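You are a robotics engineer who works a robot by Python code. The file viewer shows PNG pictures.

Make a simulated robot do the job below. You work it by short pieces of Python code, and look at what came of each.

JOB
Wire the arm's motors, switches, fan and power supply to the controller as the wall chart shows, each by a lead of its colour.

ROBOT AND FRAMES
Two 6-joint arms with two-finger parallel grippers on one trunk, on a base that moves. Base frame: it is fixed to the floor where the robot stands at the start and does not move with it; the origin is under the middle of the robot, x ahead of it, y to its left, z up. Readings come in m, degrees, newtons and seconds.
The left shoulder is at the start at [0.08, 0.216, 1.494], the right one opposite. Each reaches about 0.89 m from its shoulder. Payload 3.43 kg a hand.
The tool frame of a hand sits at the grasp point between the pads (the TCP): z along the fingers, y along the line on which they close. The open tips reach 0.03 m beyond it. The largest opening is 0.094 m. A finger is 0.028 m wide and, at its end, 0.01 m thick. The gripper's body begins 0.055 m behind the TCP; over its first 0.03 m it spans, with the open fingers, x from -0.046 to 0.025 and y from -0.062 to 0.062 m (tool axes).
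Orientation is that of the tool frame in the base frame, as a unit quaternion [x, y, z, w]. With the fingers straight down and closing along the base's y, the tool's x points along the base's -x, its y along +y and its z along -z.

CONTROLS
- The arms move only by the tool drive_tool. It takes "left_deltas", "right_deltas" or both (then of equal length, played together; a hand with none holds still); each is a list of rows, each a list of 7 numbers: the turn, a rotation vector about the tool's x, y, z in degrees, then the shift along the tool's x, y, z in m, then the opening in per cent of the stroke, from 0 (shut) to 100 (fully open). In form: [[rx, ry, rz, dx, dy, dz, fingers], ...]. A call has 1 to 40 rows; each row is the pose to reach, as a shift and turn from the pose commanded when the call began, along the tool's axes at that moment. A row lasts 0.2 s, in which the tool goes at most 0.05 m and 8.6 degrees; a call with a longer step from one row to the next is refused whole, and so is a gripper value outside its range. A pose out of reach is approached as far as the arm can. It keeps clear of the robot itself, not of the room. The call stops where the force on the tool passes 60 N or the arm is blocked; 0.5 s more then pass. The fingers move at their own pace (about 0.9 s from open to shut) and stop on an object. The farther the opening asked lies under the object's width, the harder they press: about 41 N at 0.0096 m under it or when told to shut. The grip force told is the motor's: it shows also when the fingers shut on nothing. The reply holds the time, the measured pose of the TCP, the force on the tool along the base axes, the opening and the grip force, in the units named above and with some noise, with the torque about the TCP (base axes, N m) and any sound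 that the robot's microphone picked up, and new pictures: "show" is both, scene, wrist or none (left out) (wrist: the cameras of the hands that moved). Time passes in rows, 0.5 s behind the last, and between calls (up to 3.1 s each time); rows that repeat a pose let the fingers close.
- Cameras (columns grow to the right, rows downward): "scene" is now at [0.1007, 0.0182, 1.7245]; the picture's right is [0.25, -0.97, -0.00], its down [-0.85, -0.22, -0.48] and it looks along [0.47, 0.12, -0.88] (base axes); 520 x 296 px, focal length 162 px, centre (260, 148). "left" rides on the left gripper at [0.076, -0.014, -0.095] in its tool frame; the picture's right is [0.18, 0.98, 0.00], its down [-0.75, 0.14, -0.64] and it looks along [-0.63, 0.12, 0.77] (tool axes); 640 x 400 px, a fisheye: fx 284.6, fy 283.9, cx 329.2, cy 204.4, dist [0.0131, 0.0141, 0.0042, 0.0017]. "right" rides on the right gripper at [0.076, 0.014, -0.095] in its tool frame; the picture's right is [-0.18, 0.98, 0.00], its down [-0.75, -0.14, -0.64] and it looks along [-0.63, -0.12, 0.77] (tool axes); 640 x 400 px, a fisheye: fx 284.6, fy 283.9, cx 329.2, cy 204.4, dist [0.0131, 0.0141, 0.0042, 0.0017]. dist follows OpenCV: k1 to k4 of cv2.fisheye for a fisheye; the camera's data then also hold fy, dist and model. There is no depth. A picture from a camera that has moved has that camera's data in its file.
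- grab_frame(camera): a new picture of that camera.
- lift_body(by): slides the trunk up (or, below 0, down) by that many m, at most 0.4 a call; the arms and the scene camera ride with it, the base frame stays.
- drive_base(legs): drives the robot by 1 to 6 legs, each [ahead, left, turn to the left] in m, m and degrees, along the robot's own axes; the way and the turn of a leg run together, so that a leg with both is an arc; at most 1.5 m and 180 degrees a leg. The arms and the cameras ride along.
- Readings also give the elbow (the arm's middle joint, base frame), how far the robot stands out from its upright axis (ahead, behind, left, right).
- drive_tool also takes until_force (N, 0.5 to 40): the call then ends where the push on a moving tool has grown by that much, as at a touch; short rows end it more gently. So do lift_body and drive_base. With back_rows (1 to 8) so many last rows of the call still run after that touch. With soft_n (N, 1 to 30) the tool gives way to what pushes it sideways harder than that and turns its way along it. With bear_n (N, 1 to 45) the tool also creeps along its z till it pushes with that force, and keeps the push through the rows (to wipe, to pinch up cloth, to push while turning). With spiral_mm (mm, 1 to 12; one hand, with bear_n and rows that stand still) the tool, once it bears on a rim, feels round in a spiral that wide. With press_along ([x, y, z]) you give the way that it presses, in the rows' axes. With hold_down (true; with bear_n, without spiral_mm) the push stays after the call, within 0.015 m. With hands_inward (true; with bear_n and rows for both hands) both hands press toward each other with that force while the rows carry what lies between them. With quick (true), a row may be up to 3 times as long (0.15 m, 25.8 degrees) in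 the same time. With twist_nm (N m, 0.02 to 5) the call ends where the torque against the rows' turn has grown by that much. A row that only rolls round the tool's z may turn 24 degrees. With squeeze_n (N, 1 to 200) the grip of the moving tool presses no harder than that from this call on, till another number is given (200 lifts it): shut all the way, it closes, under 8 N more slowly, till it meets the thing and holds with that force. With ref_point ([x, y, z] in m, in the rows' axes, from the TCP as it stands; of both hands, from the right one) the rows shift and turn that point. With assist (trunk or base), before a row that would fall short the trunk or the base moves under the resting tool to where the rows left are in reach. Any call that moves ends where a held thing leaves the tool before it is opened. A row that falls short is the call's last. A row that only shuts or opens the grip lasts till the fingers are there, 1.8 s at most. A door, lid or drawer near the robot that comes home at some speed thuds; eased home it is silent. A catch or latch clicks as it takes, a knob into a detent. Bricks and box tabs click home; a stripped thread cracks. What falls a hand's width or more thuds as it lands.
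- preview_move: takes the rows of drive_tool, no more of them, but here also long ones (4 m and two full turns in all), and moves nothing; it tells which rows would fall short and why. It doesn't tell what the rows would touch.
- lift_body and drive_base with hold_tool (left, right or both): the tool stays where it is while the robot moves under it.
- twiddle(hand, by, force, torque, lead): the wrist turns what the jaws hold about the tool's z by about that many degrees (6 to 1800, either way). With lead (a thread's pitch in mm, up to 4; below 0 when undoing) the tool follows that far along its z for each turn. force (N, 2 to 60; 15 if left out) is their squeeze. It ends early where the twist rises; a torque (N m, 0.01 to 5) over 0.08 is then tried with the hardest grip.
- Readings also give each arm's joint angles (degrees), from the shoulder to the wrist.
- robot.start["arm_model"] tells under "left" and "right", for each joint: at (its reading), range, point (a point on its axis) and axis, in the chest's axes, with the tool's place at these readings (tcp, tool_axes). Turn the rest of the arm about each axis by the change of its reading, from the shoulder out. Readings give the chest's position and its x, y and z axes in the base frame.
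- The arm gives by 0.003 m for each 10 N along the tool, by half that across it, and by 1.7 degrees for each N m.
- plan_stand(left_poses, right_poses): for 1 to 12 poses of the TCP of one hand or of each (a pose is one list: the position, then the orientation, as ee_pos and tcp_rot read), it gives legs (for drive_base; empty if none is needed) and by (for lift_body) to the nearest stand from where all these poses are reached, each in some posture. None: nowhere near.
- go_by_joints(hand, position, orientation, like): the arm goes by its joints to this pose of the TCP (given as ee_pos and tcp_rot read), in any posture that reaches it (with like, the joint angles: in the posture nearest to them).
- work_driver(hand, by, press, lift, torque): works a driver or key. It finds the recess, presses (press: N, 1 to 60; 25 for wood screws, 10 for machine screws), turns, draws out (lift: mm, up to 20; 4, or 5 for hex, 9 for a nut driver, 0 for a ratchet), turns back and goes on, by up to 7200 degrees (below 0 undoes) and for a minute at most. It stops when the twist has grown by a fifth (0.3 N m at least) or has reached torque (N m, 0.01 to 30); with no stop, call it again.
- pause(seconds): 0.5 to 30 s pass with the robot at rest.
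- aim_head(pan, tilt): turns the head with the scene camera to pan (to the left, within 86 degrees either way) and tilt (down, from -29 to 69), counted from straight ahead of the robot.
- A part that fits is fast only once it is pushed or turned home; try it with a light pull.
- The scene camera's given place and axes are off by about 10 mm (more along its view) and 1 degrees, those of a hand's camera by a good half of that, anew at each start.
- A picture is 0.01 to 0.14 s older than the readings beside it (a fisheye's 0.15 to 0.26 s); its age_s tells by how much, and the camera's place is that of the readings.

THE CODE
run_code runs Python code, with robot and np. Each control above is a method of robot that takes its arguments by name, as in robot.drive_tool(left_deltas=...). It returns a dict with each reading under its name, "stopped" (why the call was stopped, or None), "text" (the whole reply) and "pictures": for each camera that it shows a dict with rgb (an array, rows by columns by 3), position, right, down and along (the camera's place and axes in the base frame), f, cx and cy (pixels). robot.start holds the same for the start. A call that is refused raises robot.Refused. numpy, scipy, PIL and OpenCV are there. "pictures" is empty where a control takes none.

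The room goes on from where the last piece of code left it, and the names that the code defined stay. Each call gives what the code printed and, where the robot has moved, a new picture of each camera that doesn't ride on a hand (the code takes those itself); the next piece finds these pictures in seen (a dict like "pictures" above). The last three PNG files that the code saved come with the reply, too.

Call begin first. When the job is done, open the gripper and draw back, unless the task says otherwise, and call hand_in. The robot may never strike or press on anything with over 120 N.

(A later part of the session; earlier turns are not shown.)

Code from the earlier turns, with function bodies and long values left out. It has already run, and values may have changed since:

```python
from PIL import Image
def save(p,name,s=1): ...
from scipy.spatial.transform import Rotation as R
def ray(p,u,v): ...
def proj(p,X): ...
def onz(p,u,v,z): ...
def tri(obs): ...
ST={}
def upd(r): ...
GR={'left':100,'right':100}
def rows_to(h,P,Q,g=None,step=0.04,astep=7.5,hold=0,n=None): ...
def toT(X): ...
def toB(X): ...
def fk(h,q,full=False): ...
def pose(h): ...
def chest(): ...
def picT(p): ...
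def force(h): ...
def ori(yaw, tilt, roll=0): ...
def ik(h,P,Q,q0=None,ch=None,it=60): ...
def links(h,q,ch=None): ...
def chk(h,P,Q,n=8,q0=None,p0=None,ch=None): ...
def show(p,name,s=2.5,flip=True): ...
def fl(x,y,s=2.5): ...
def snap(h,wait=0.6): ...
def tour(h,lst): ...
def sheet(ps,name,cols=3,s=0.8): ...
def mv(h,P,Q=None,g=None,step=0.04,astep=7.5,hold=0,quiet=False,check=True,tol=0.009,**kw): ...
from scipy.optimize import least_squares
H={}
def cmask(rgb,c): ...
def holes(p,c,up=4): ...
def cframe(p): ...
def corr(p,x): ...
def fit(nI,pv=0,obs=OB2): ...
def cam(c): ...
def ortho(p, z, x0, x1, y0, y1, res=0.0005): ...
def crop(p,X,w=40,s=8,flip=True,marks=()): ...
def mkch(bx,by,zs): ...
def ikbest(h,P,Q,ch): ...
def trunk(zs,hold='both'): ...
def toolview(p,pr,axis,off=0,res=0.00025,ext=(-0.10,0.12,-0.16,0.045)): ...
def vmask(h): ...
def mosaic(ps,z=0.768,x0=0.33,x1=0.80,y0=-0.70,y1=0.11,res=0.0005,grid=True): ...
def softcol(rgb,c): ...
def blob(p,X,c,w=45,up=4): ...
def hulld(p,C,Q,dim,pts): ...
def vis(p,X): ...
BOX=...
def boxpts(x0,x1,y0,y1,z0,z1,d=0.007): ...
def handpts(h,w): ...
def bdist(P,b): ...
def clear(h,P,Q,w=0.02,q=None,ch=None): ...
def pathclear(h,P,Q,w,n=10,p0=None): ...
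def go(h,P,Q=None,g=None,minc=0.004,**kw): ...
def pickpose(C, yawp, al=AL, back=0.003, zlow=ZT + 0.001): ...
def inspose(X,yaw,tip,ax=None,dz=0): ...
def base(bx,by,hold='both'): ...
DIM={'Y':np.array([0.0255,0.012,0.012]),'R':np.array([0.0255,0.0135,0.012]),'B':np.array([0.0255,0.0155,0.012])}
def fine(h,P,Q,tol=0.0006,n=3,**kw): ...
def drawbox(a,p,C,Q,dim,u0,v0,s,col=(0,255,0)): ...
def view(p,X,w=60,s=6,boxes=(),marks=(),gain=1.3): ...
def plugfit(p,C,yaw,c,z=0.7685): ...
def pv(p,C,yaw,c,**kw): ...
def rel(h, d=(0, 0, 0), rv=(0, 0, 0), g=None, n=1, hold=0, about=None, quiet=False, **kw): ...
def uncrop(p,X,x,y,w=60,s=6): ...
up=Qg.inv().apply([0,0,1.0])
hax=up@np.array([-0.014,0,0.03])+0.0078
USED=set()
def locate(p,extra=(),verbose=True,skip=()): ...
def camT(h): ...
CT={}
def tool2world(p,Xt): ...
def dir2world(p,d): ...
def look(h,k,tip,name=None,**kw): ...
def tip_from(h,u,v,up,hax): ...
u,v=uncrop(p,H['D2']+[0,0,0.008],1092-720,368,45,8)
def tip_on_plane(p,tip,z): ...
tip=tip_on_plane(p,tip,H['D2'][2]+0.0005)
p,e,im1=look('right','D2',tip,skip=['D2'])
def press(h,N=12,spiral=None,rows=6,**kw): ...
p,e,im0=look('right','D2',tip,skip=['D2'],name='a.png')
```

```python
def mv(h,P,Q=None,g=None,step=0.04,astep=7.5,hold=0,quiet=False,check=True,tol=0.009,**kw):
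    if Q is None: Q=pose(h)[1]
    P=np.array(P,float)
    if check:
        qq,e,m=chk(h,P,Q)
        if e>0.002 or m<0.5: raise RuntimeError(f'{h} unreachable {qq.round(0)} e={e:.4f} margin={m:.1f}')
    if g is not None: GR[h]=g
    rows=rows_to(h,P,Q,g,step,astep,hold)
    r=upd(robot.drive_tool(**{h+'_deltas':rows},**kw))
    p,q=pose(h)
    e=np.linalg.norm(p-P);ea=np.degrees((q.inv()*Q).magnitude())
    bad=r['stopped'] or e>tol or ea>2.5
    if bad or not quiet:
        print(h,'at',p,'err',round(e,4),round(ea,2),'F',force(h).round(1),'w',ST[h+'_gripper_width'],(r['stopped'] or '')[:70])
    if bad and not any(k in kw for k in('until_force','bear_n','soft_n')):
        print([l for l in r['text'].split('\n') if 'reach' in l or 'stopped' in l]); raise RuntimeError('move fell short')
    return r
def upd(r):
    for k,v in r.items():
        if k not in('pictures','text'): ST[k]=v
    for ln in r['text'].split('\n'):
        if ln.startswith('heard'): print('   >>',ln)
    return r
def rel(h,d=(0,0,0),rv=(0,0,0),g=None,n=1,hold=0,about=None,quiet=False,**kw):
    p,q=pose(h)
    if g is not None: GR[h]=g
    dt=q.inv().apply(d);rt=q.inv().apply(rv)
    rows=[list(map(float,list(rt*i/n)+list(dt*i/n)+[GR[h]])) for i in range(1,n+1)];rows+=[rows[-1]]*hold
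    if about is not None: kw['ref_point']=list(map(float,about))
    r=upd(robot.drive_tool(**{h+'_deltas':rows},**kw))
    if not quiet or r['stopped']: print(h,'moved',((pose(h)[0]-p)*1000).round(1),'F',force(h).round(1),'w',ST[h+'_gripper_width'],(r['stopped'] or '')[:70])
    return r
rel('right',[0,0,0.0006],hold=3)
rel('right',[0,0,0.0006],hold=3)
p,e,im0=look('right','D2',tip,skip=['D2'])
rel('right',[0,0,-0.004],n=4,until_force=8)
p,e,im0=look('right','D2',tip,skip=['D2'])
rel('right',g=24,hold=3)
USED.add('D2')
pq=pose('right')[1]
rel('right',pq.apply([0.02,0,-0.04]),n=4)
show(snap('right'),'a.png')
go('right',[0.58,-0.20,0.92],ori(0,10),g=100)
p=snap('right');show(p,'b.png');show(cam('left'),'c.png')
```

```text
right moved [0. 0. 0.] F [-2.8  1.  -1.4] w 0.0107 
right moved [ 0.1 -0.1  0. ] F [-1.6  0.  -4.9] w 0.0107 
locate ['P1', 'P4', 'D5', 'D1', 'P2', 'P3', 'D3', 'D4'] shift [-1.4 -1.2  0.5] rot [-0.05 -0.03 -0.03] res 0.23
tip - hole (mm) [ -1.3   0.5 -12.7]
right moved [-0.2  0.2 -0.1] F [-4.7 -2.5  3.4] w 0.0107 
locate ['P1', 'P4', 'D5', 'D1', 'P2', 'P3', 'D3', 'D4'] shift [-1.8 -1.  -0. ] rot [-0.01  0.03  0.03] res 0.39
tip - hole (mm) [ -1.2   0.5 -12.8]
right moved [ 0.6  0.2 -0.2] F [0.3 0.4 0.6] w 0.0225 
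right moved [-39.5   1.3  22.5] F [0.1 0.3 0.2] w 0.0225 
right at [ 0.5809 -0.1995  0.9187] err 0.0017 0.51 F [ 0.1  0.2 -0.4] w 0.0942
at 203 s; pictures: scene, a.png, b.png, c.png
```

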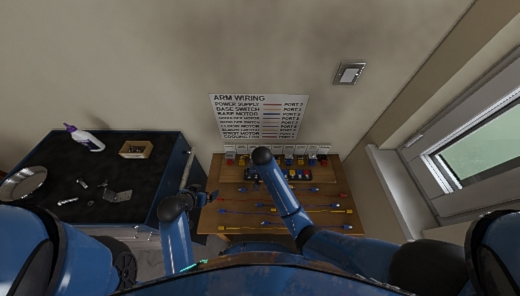

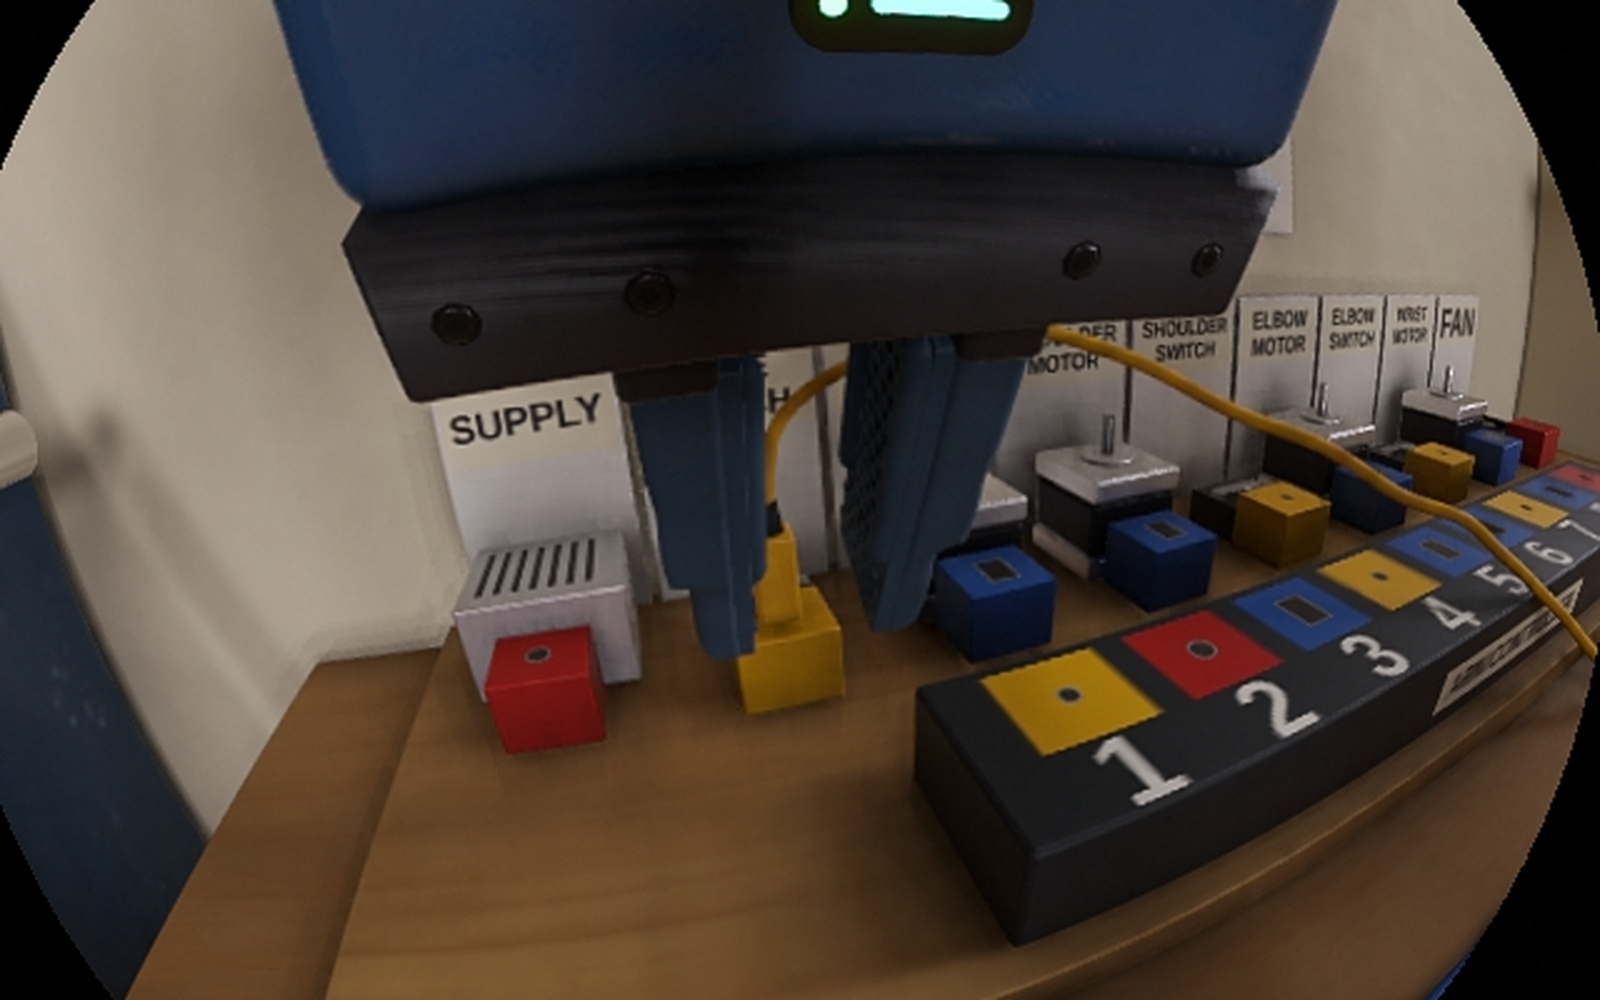

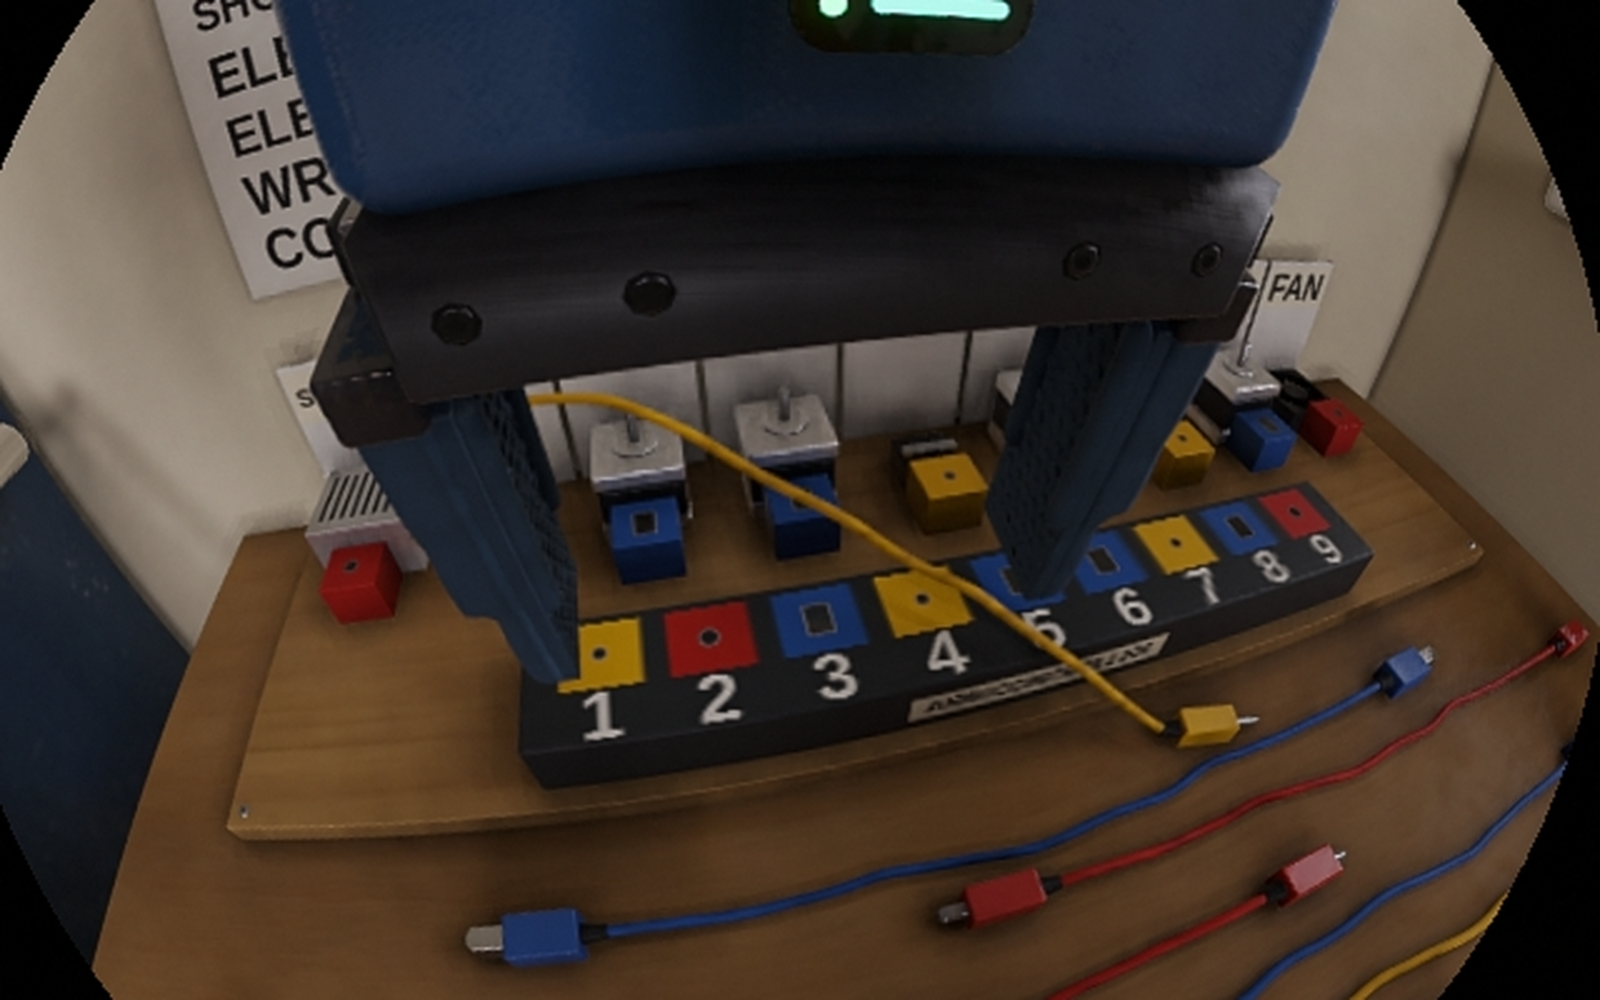

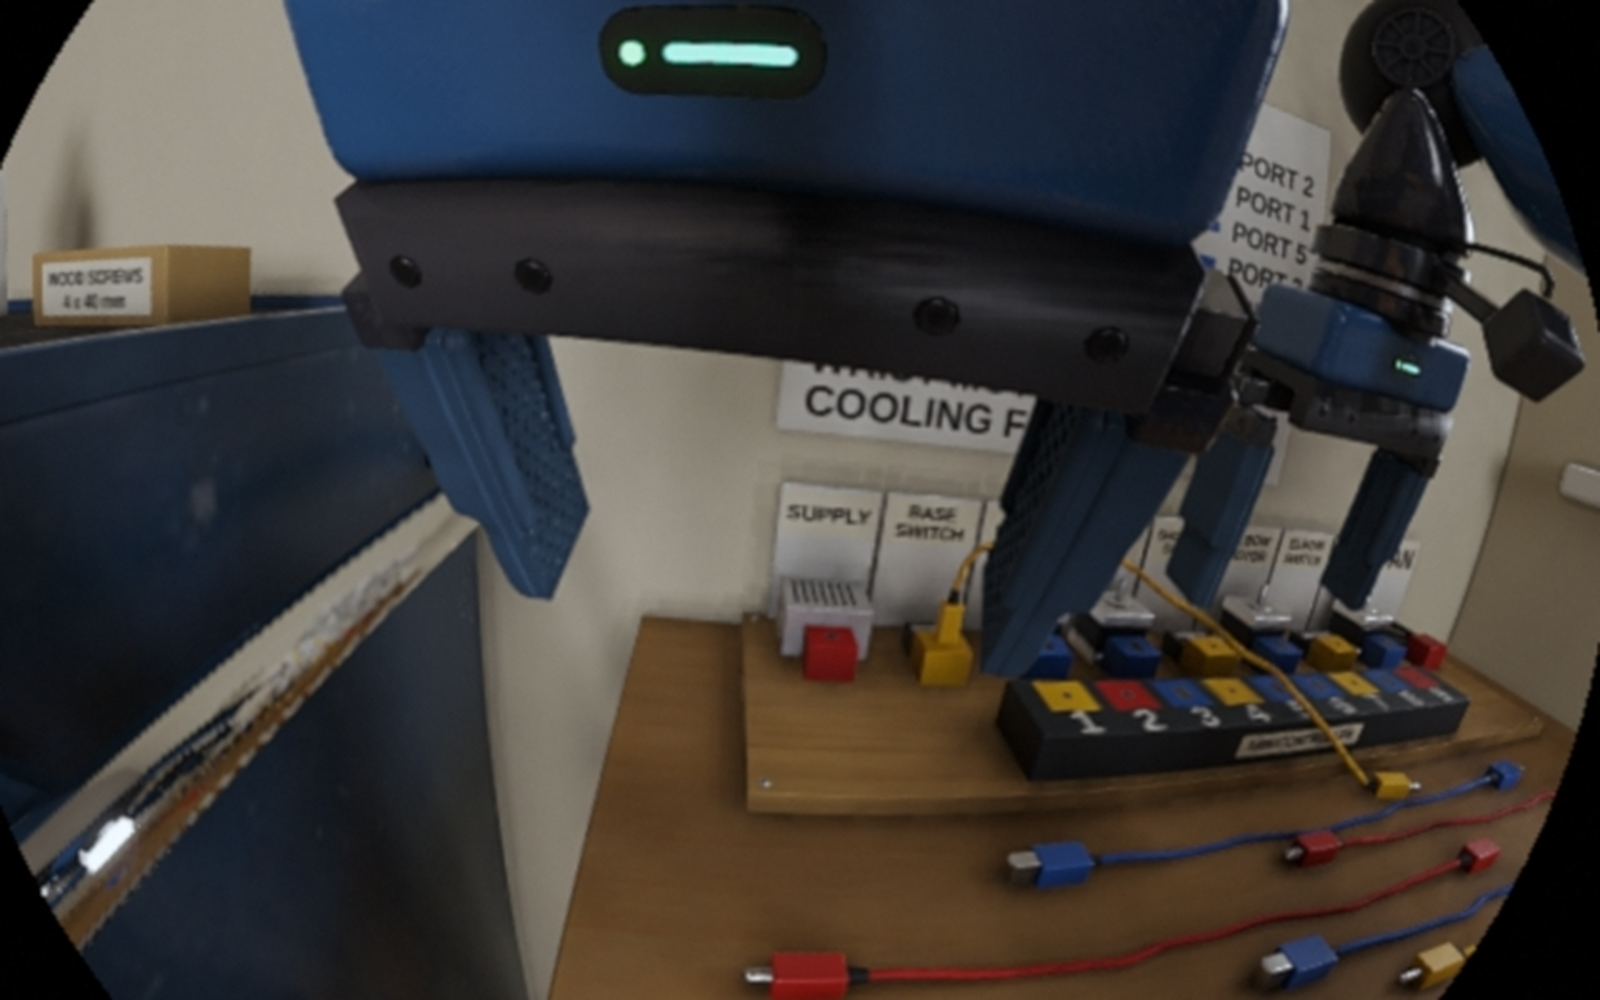

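```python
pA=locate(p);X=onz(pA,*fl(1207,724),0.7685);print(X)
go('right',[0.58,-0.36,0.87],ori(45,-10))
pB=locate(snap('right'))
go('right',[0.575,-0.38,0.85],ori(90,-25))
pC=locate(snap('right'))
def plugfit6(ps,C,yaw,c,pitch=0,roll=0):
    obs=[(p,blob(p,C,c,w=60)) for p in ps];obs=[o for o in obs if o[1] is not None]
    def Qf(x): return R.from_euler('ZYX',x[3:6])
    def res(x): return np.concatenate([hulld(p,x[:3],Qf(x),DIM[c],b) for p,b in obs]+[[x[4]*10,x[5]*5]])
    t=least_squares(res,np.r_[C,np.radians([yaw,pitch,roll])],loss='cauchy',f_scale=0.7,x_scale=[1e-3]*3+[0.05]*3)
    print('plug6',len(obs),t.x[:3],np.degrees(t.x[3:]).round(1),'res',np.median(np.abs(t.fun)).round(2))
    return t.x[:3],Qf(t.x)
Cc,Qc=plugfit6([pA,pB,pC],X,-100,'Y')
C1,y1=plugfit(pC,X,-100,'Y')
Image.fromarray(np.hstack([view(q,Cc,45,6,boxes=[(Cc,Qc,DIM['Y'])]) for q in(pA,pB,pC)])).save('a.png');show(pC,'b.png')
```

```text
locate ['P1', 'P4', 'P7', 'P2', 'P3', 'D3'] shift [-0.6  0.3  0. ] rot [0.03 0.01 0.13] res 0.31
[ 0.5789 -0.3664  0.7685]
right at [ 0.579  -0.3605  0.8711] err 0.0016 0.39 F [-0.4  0.6  0.6] w 0.0942 
locate ['P7', 'P9', 'D9', 'P6', 'D8'] shift [-1.  -0.4  0.3] rot [ 0.02 -0.06  0.1 ] res 0.12
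right at [ 0.5778 -0.3808  0.8493] err 0.003 0.29 F [-0.5 -0.5 -0.6] w 0.0942 
locate ['D7', 'P9', 'D6', 'P8', 'D8'] shift [-0.9  0.7  0.5] rot [ 0.06  0.05 -0.19] res 0.17
plug6 3 [ 0.5794 -0.3659  0.7654] [-101.8   12.6   -1.8] res 0.51
plug [ 0.5787 -0.3674  0.7685] -102.9 res 0.37
at 208 s; pictures: scene, a.png, b.png
```

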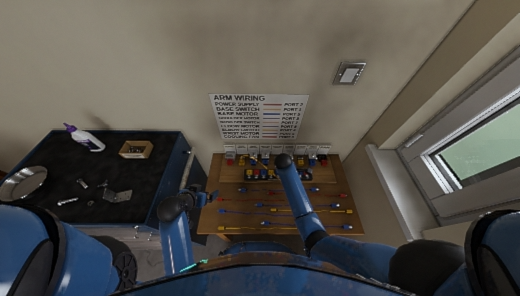

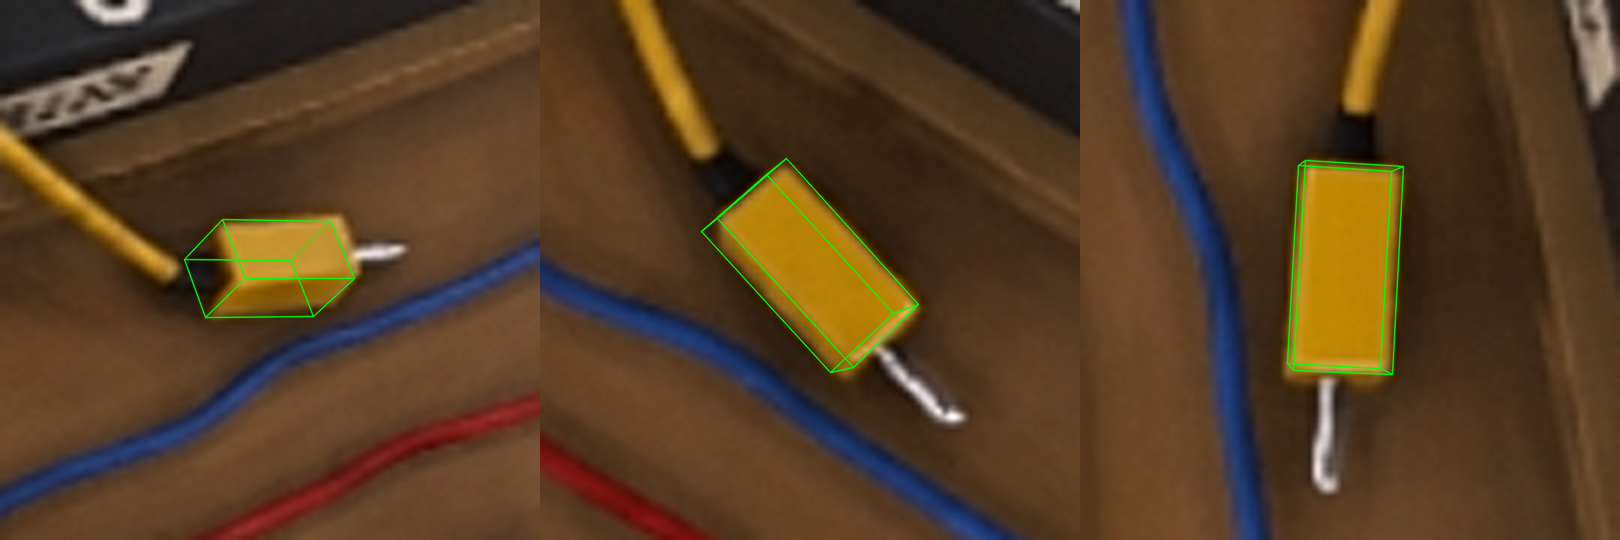

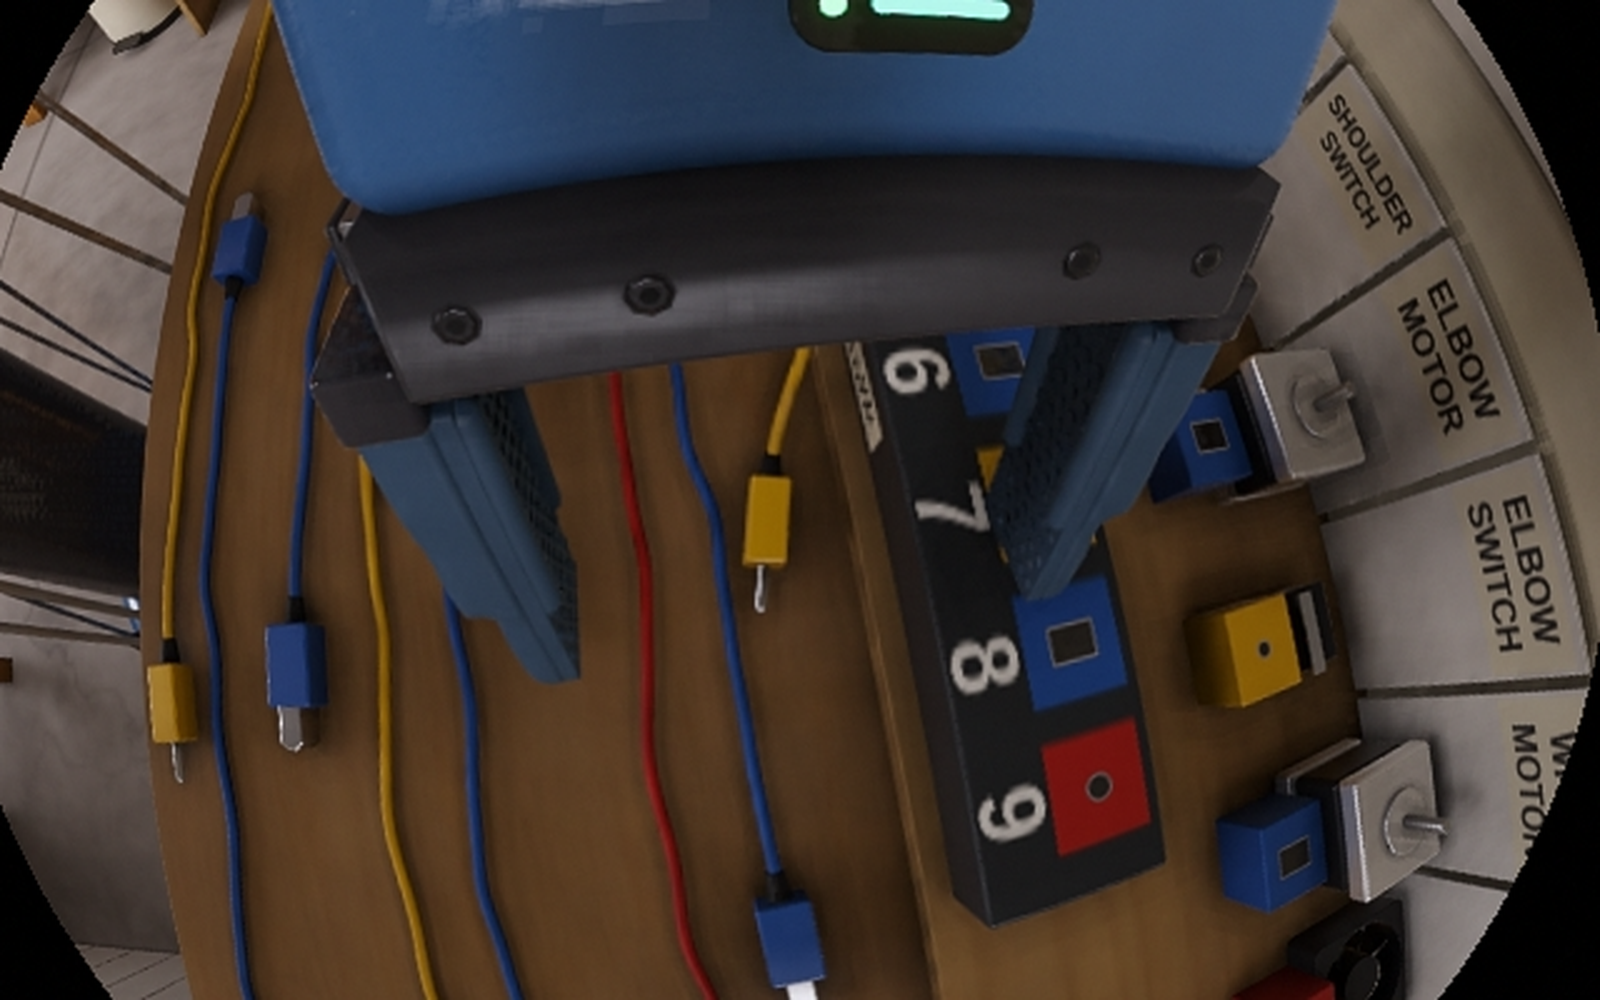

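```python
def cerr(p):
    # where the hand really is (by the holes) minus where it reads
    return tool2world(p,[0,0,0.03])-(p['tcp']+p['rot'].apply([0,0,0.03]))
print(cerr(pC))
def toppose(C,yawp,al=10,zlow=0.766):
    Q=ori(yawp+180,-al)
    P=np.r_[C[:2],0]-Q.apply([0,0,0.03]);P[2]=zlow-min(Q.apply([-0.014,0,0.03])[2],Q.apply([0.014,0,0.03])[2])
    return P,Q
C=np.array([0.5787,-0.367,0.7685])
Pp,Qp=toppose(C,-102.5,5,0.7665)
print(clear('right',Pp,Qp,0.02))
go('right',Pp+[0,0,0.04],Qp,g=45)
p=locate(snap('right'));C1,y1=plugfit(p,C,-102,'Y');ce=cerr(p);print(ce)
go('right',Pp+[0,0,0.015]-ce*[1,1,0],Qp,g=20,hold=2)
r=mv('right',Pp-ce*[1,1,0],Qp,step=0.003,until_force=3)
p=snap('right');im0=pv(p,C,-102.5,'Y')
rel('right',g=0,hold=3)
rel('right',[0,0,0.05],n=4)
p=snap('right');show(p,'b.png',2)
Image.fromarray(im0).save('a.png')
```

```text
[-0.0008 -0.0017  0.0019]
[(-0.0047, 'finger', 'board'), (0.0446, 'body', 'ctrl'), (0.0981, 'cam', 'ctrl'), (0.1071, 'wrist', 'ctrl')]
right at [ 0.5784 -0.3628  0.8383] err 0.002 0.39 F [0.2 0.6 0.4] w 0.0422 
locate ['P7', 'D7', 'P9', 'D6', 'P8', 'D8'] shift [-1.2 -0.9  1.2] rot [-0.06  0.   -0.13] res 0.15
plug [ 0.5787 -0.3677  0.7685] -104.3 res 0.35
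[-0.0002 -0.0034  0.0011]
Traceback (most recent call last):
  File "code37", line 15, in <module>
    go('right',Pp+[0,0,0.015]-ce*[1,1,0],Qp,g=20,hold=2)
    ~~^^^^^^^^^^^^^^^^^^^^^^^^^^^^^^^^^^^^^^^^^^^^^^^^^^
  File "code24", line 42, in go
    if c[0]<minc: raise RuntimeError(f'{h} too near {c}')
                  ^^^^^^^^^^^^^^^^^^^^^^^^^^^^^^^^^^^^^^^
RuntimeError: right too near (-0.0021, 'finger', 'ctrl')
at 209 s; pictures: scene
```

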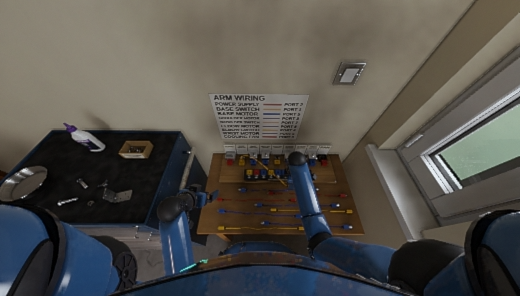

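```python
BOX['board']=(0.600,0.795,-0.63,0.03,0.7,0.7745)
rel('right',g=18,hold=3)
off=-ce*[1,1,0]+[-0.0008,-0.001,0]
go('right',Pp+[0,0,0.015]+off,Qp,hold=1)
r=mv('right',Pp+off,Qp,step=0.003,until_force=3)
p=snap('right');im0=pv(p,C,-102.5,'Y');print(pose('right')[0]-Pp)
Image.fromarray(im0).save('a.png')
```

```text
right moved [ 0.1  0.1 -0.3] F [ 0.3 -0.6 -0.1] w 0.0169 
right at [ 0.5785 -0.3643  0.8111] err 0.0027 0.2 F [-0.3  0.3 -0.2] w 0.0169 
right at [ 0.5784 -0.3617  0.799 ] err 0.0015 0.2 F [-0.2  0.3 -0.7] w 0.0169 
[-0.0008  0.0026  0.0014]
at 213 s; pictures: scene, a.png
```

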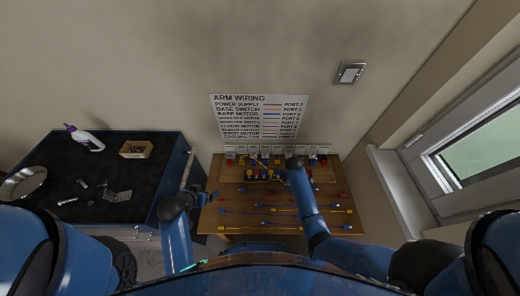

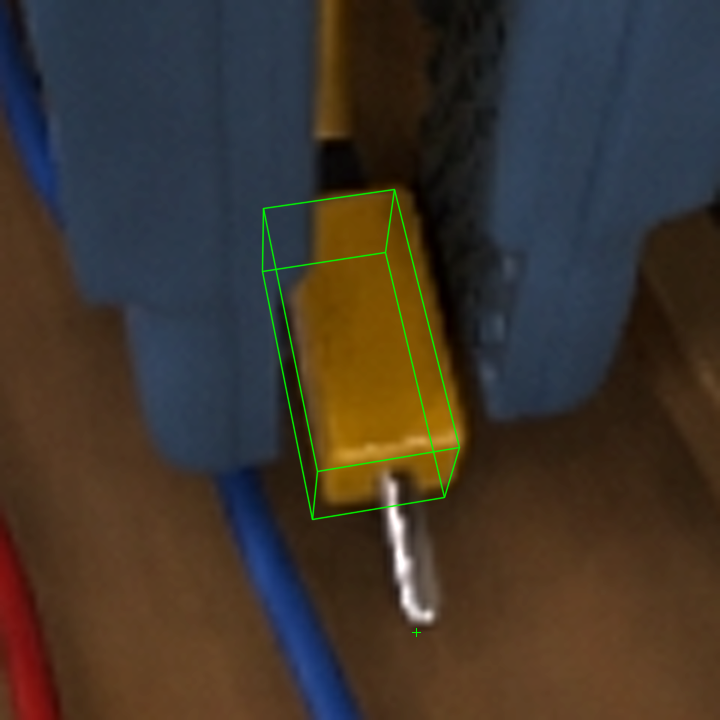

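```python
go('left',[0.50,0.04,1.08],ori(0,50))
go('left',[0.48,0.20,1.12],ori(15,55))
rel('right',[0,0,-0.002],n=2,until_force=2.5)
rel('right',g=0,hold=3)
Pg,Qg=pose('right')
rel('right',[0,0,0.05],n=4)
for P,Q in [([0.56,-0.28,0.85],ori(45,0)),([0.52,-0.17,0.85],ori(0,5)),([0.53,-0.06,0.85],ori(-45,0)),([0.552,0.0,0.83],ori(-90,-5))]:
    go('right',P,Q,step=0.03)
p=snap('right');show(p,'b.png',2)
S=cam('scene');save(S,'a.png',3)
```

```text
Traceback (most recent call last):
  File "code39", line 2, in <module>
    go('left',[0.50,0.04,1.08],ori(0,50))
    ~~^^^^^^^^^^^^^^^^^^^^^^^^^^^^^^^^^^^
  File "code24", line 43, in go
    return mv(h,P,Q,g,**kw)
  File "code35", line 7, in mv
    if e>0.002 or m<0.5: raise RuntimeError(f'{h} unreachable {qq.round(0)} e={e:.4f} margin={m:.1f}')
                         ^^^^^^^^^^^^^^^^^^^^^^^^^^^^^^^^^^^^^^^^^^^^^^^^^^^^^^^^^^^^^^^^^^^^^^^^^^^^^
RuntimeError: left unreachable [ 10. -25.   0. 156.   8. -82.  -8.] e=0.0000 margin=-8.9
at 213 s; pictures: none, as the robot has not moved
```

```python
for P,Q in[([0.57,0.05,1.10],ori(0,45)),([0.58,0.24,1.16],ori(20,55)),([0.50,0.36,1.18],ori(45,55))]:
    print(chk('left',P,Q),pathclear('left',P,Q,0.094))
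go('left',[0.57,0.05,1.10],ori(0,45))
go('left',[0.55,0.28,1.16],ori(30,50))
print(ST['left_joint angles'],toT(np.array(ST['left_elbow'])))
rel('right',[0,0,-0.002],n=2,until_force=2.5)
rel('right',g=0,hold=3)
Pg,Qg=pose('right')
rel('right',[0,0,0.05],n=4)
for P,Q in [([0.56,-0.28,0.85],ori(45,0)),([0.52,-0.17,0.85],ori(0,5)),([0.53,-0.06,0.85],ori(-45,0)),([0.552,0.0,0.83],ori(-90,-5))]:
    go('right',P,Q,step=0.03)
p=snap('right');show(p,'b.png',2)
S=cam('scene');save(S,'a.png',3)
```

```text
(array([  8.912 ,  -4.0617,   0.    , 147.8636,   6.4887, -99.1123,
        -5.4129]), 1.100887369000018e-06, -0.8636025183165543) (0.0257, 'finger', 'handle')
(array([ 36.9333,   8.2161,   0.    , 141.7199,  14.014 , -95.9864,
        -8.5172]), 1.6413621097826446e-05, 1.99481202315107) (-0.002, 'finger', 'handle')
(array([ 51.1469,  12.8678,   0.    , 140.7207,   5.2267, -98.7222,
        -2.8406]), 4.488848811785846e-05, -0.5515220400452563) (0.0014, 'finger', 'handle')
Traceback (most recent call last):
  File "code40", line 4, in <module>
    go('left',[0.57,0.05,1.10],ori(0,45))
    ~~^^^^^^^^^^^^^^^^^^^^^^^^^^^^^^^^^^^
  File "code24", line 43, in go
    return mv(h,P,Q,g,**kw)
  File "code35", line 7, in mv
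    if e>0.002 or m<0.5: raise RuntimeError(f'{h} unreachable {qq.round(0)} e={e:.4f} margin={m:.1f}')
                         ^^^^^^^^^^^^^^^^^^^^^^^^^^^^^^^^^^^^^^^^^^^^^^^^^^^^^^^^^^^^^^^^^^^^^^^^^^^^^
RuntimeError: left unreachable [  9.  -4.   0. 148.   6. -99.  -5.] e=0.0000 margin=-0.9
at 213 s; pictures: none, as the robot has not moved
```

```python
def route(h,lst,w=0.094):
    p0=pose(h);q0=None;ok=True
    for P,Q in lst:
        q0,e,m=chk(h,P,Q,q0=q0,p0=p0);c=pathclear(h,P,Q,w,p0=p0);print(np.round(P,3),q0.round(0),round(e,4),round(m,1),c);p0=(np.array(P,float),Q)
        ok&=(e<0.002 and m>0.5 and c[0]>0.004)
    return ok
LP=[([0.60,0.05,1.08],ori(0,42)),([0.62,0.20,1.15],ori(20,52)),([0.54,0.38,1.17],ori(45,55))]
assert route('left',LP)
for P,Q in LP: go('left',P,Q)
print(ST['left_joint angles'],toT(np.array(ST['left_elbow'])))
rel('right',[0,0,-0.002],n=2,until_force=2.5)
rel('right',g=0,hold=3)
Pg,Qg=pose('right')
rel('right',[0,0,0.05],n=4)
for P,Q in [([0.56,-0.28,0.85],ori(45,0)),([0.52,-0.17,0.85],ori(0,5)),([0.53,-0.06,0.85],ori(-45,0)),([0.552,0.0,0.83],ori(-90,-5))]:
    go('right',P,Q,step=0.03)
p=snap('right');show(p,'b.png',2)
S=cam('scene');save(S,'a.png',3)
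```

```text
[0.6  0.05 1.08] [  8.  -0.   0. 141.   5. -98.  -5.] 0.0 5.0 (0.0255, 'finger', 'handle')
[0.62 0.2  1.15] [ 26.  10.   0. 138.   5. -97.  -3.] 0.0 6.0 (0.0478, 'arm', 'handle')
[0.54 0.38 1.17] [ 48.  16.   0. 133.   3. -94.  -2.] 0.0 8.7 (0.0288, 'arm', 'handle')
left at [0.6023 0.0503 1.0782] err 0.0029 0.1 F [-0.1  0.1 -0.1] w 0.0941 
left at [0.6204 0.1996 1.1526] err 0.0027 0.37 F [0.7 0.6 0.2] w 0.0941 
left at [0.5407 0.3815 1.167 ] err 0.0034 0.59 F [0.5 0.5 0.2] w 0.0941 
[48.4, 15.5, 0.0, 132.4, 3.4, -92.8, -1.7] [0.2858 0.1138 1.0333]
right moved [ 0.4 -1.  -2.8] F [ 0.2 -0.4  0. ] w 0.0169 
right moved [ 0.1  0.2 -0.2] F [0.2 0.7 0.4] w 0.0106 
right moved [-1.  -0.1 51.2] F [-0.6  0.4 -0.4] w 0.0106 
right at [ 0.5606 -0.2792  0.8494] err 0.0012 0.37 F [ 0.1  0.6 -0.8] w 0.0106 
right at [ 0.519  -0.1696  0.8517] err 0.002 0.41 F [-0.2  0.3  0.3] w 0.0106 
right at [ 0.5302 -0.0592  0.8498] err 0.0009 0.2 F [ 0.  -0.3  0.6] w 0.0106 
right at [ 0.5544 -0.0016  0.8285] err 0.0032 0.33 F [ 0.3 -0.7  0.5] w 0.0106
at 230 s; pictures: scene, b.png, a.png
```

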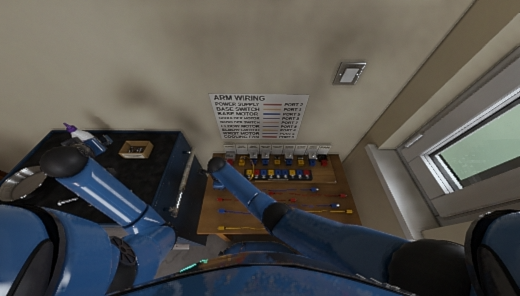

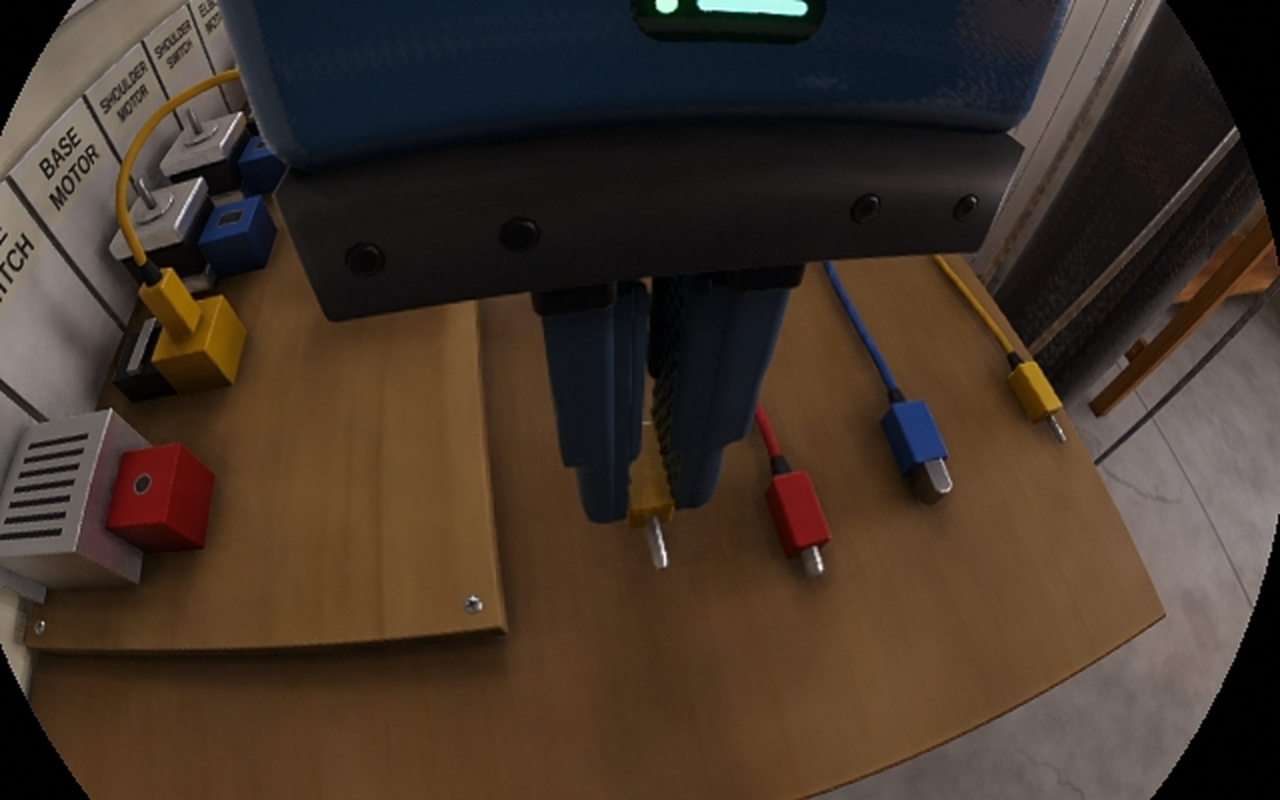

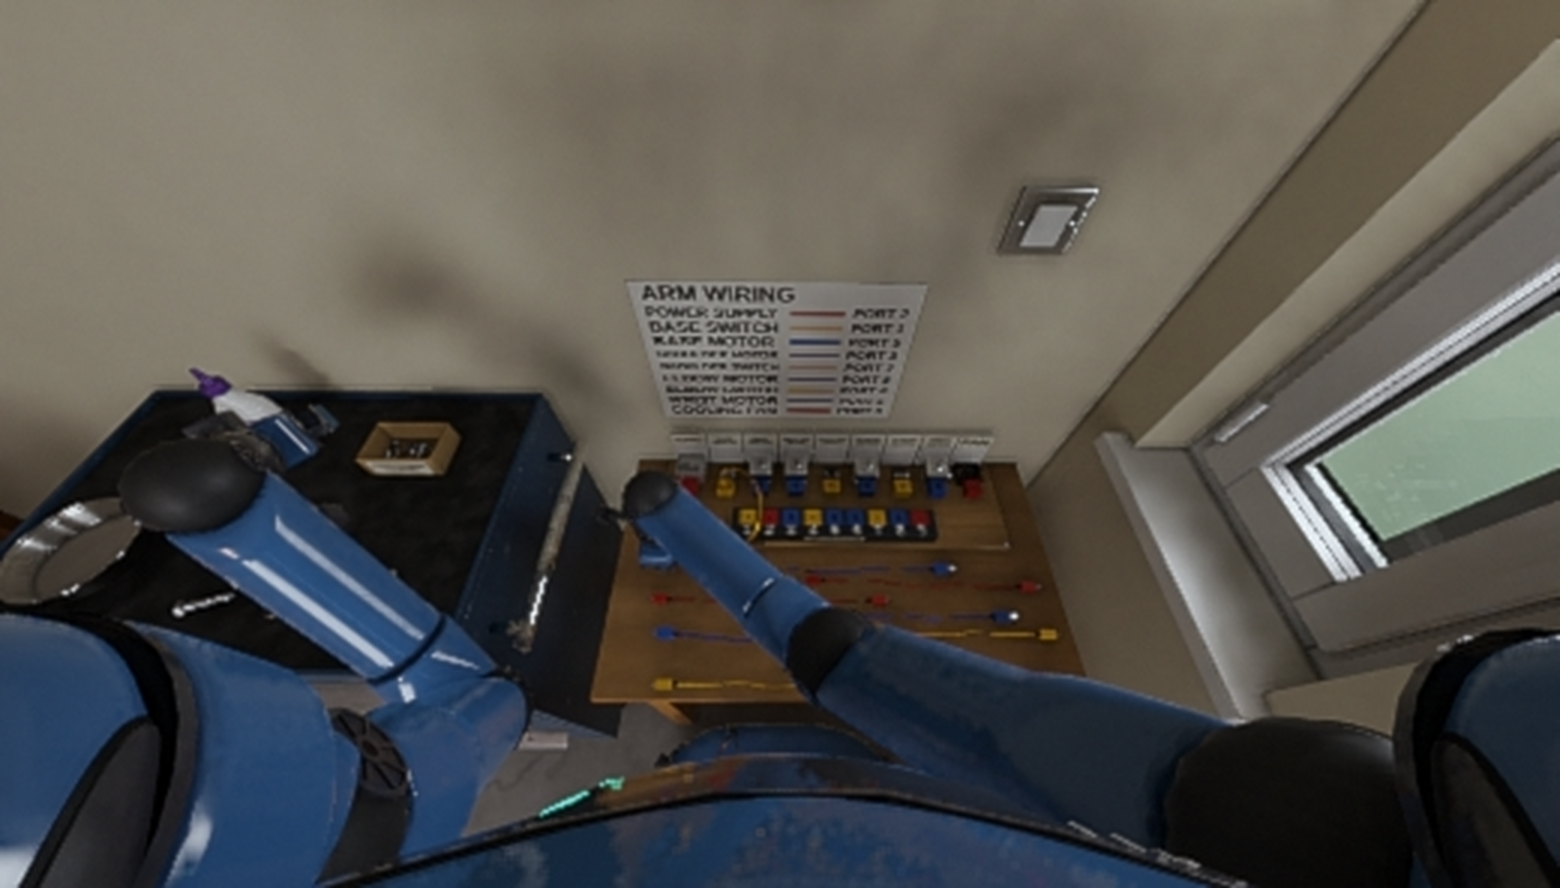

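```python
r=mv('right',[0.555,0.0,0.803],ori(-90,-5),step=0.01)
r=rel('right',[0,0,-0.012],n=6,until_force=3)
print(pose('right')[0],Pg)
rel('right',g=42,hold=3)
p=snap('right');C=pose('right')[0]+pose('right')[1].apply([0,0,0.028]);C[2]=0.7685
C,yw=plugfit(p,C,90,'Y');im0=pv(p,C,yw,'Y')
Pp,Qp=pickpose(C,yw,zlow=0.7612)
go('right',Pp+[0,0,0.016],Qp,astep=6)
p=locate(snap('right'));C,yw=plugfit(p,C,yw,'Y');im1=pv(p,C,yw,'Y');ce=cerr(p);print(ce)
Image.fromarray(np.hstack([im0,im1])).save('a.png');show(p,'b.png',2)
```

```text
right at [ 0.5536 -0.0002  0.8037] err 0.0016 0.29 F [-0.2  0.8 -0.6] w 0.0106 
right moved [ 1.2  0.7 -7.6] F [-0.6 -0.4  1.2] w 0.0106 stopped in row 6 (right hand): the force on the tool changed by as muc
[0.5548 0.0005 0.7961] [ 0.5784 -0.3629  0.7952]
right moved [-1.4  0.2 -0.1] F [0.1 1.  0.6] w 0.0395 
plug [0.5525 0.0019 0.7685] 78.8 res 1.62
Traceback (most recent call last):
  File "code42", line 9, in <module>
    go('right',Pp+[0,0,0.016],Qp,astep=6)
    ~~^^^^^^^^^^^^^^^^^^^^^^^^^^^^^^^^^^^
  File "code24", line 42, in go
    if c[0]<minc: raise RuntimeError(f'{h} too near {c}')
                  ^^^^^^^^^^^^^^^^^^^^^^^^^^^^^^^^^^^^^^^
RuntimeError: right too near (0.0019, 'finger', 'table')
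at 234 s; pictures: scene
```

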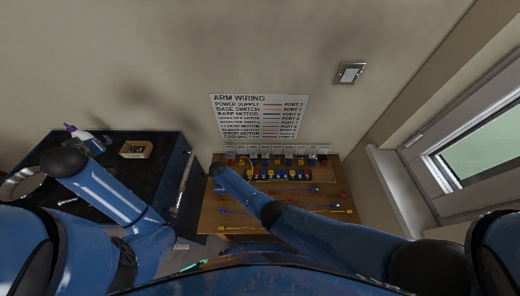

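```python
rel('right',[0,0,0.016],n=2)
Pp,Qp=pickpose([0.554,0.003],90,zlow=0.7612)
go('right',Pp+[0,0,0.016],Qp,astep=6,g=50)
p=locate(snap('right'));C,yw=plugfit(p,C,90,'Y');im1=pv(p,C,yw,'Y');ce=cerr(p);print(ce)
Image.fromarray(np.hstack([im0,im1])).save('a.png');show(p,'b.png',2)
```

```text
right moved [ 0.3 -0.5 14.6] F [-0.   0.1 -0.2] w 0.0395 
right at [ 0.5546 -0.0186  0.8058] err 0.0016 0.34 F [-0.5 -0.3 -0.5] w 0.0468 
locate ['D1'] shift [-0.2 -0.3 -0.4] rot [-0.02 -0.02  0.02] res 0.01
plug [0.5535 0.0016 0.7685] 88.2 res 2.39
[ 0.0006 -0.0012  0.0014]
at 238 s; pictures: scene, a.png, b.png
```

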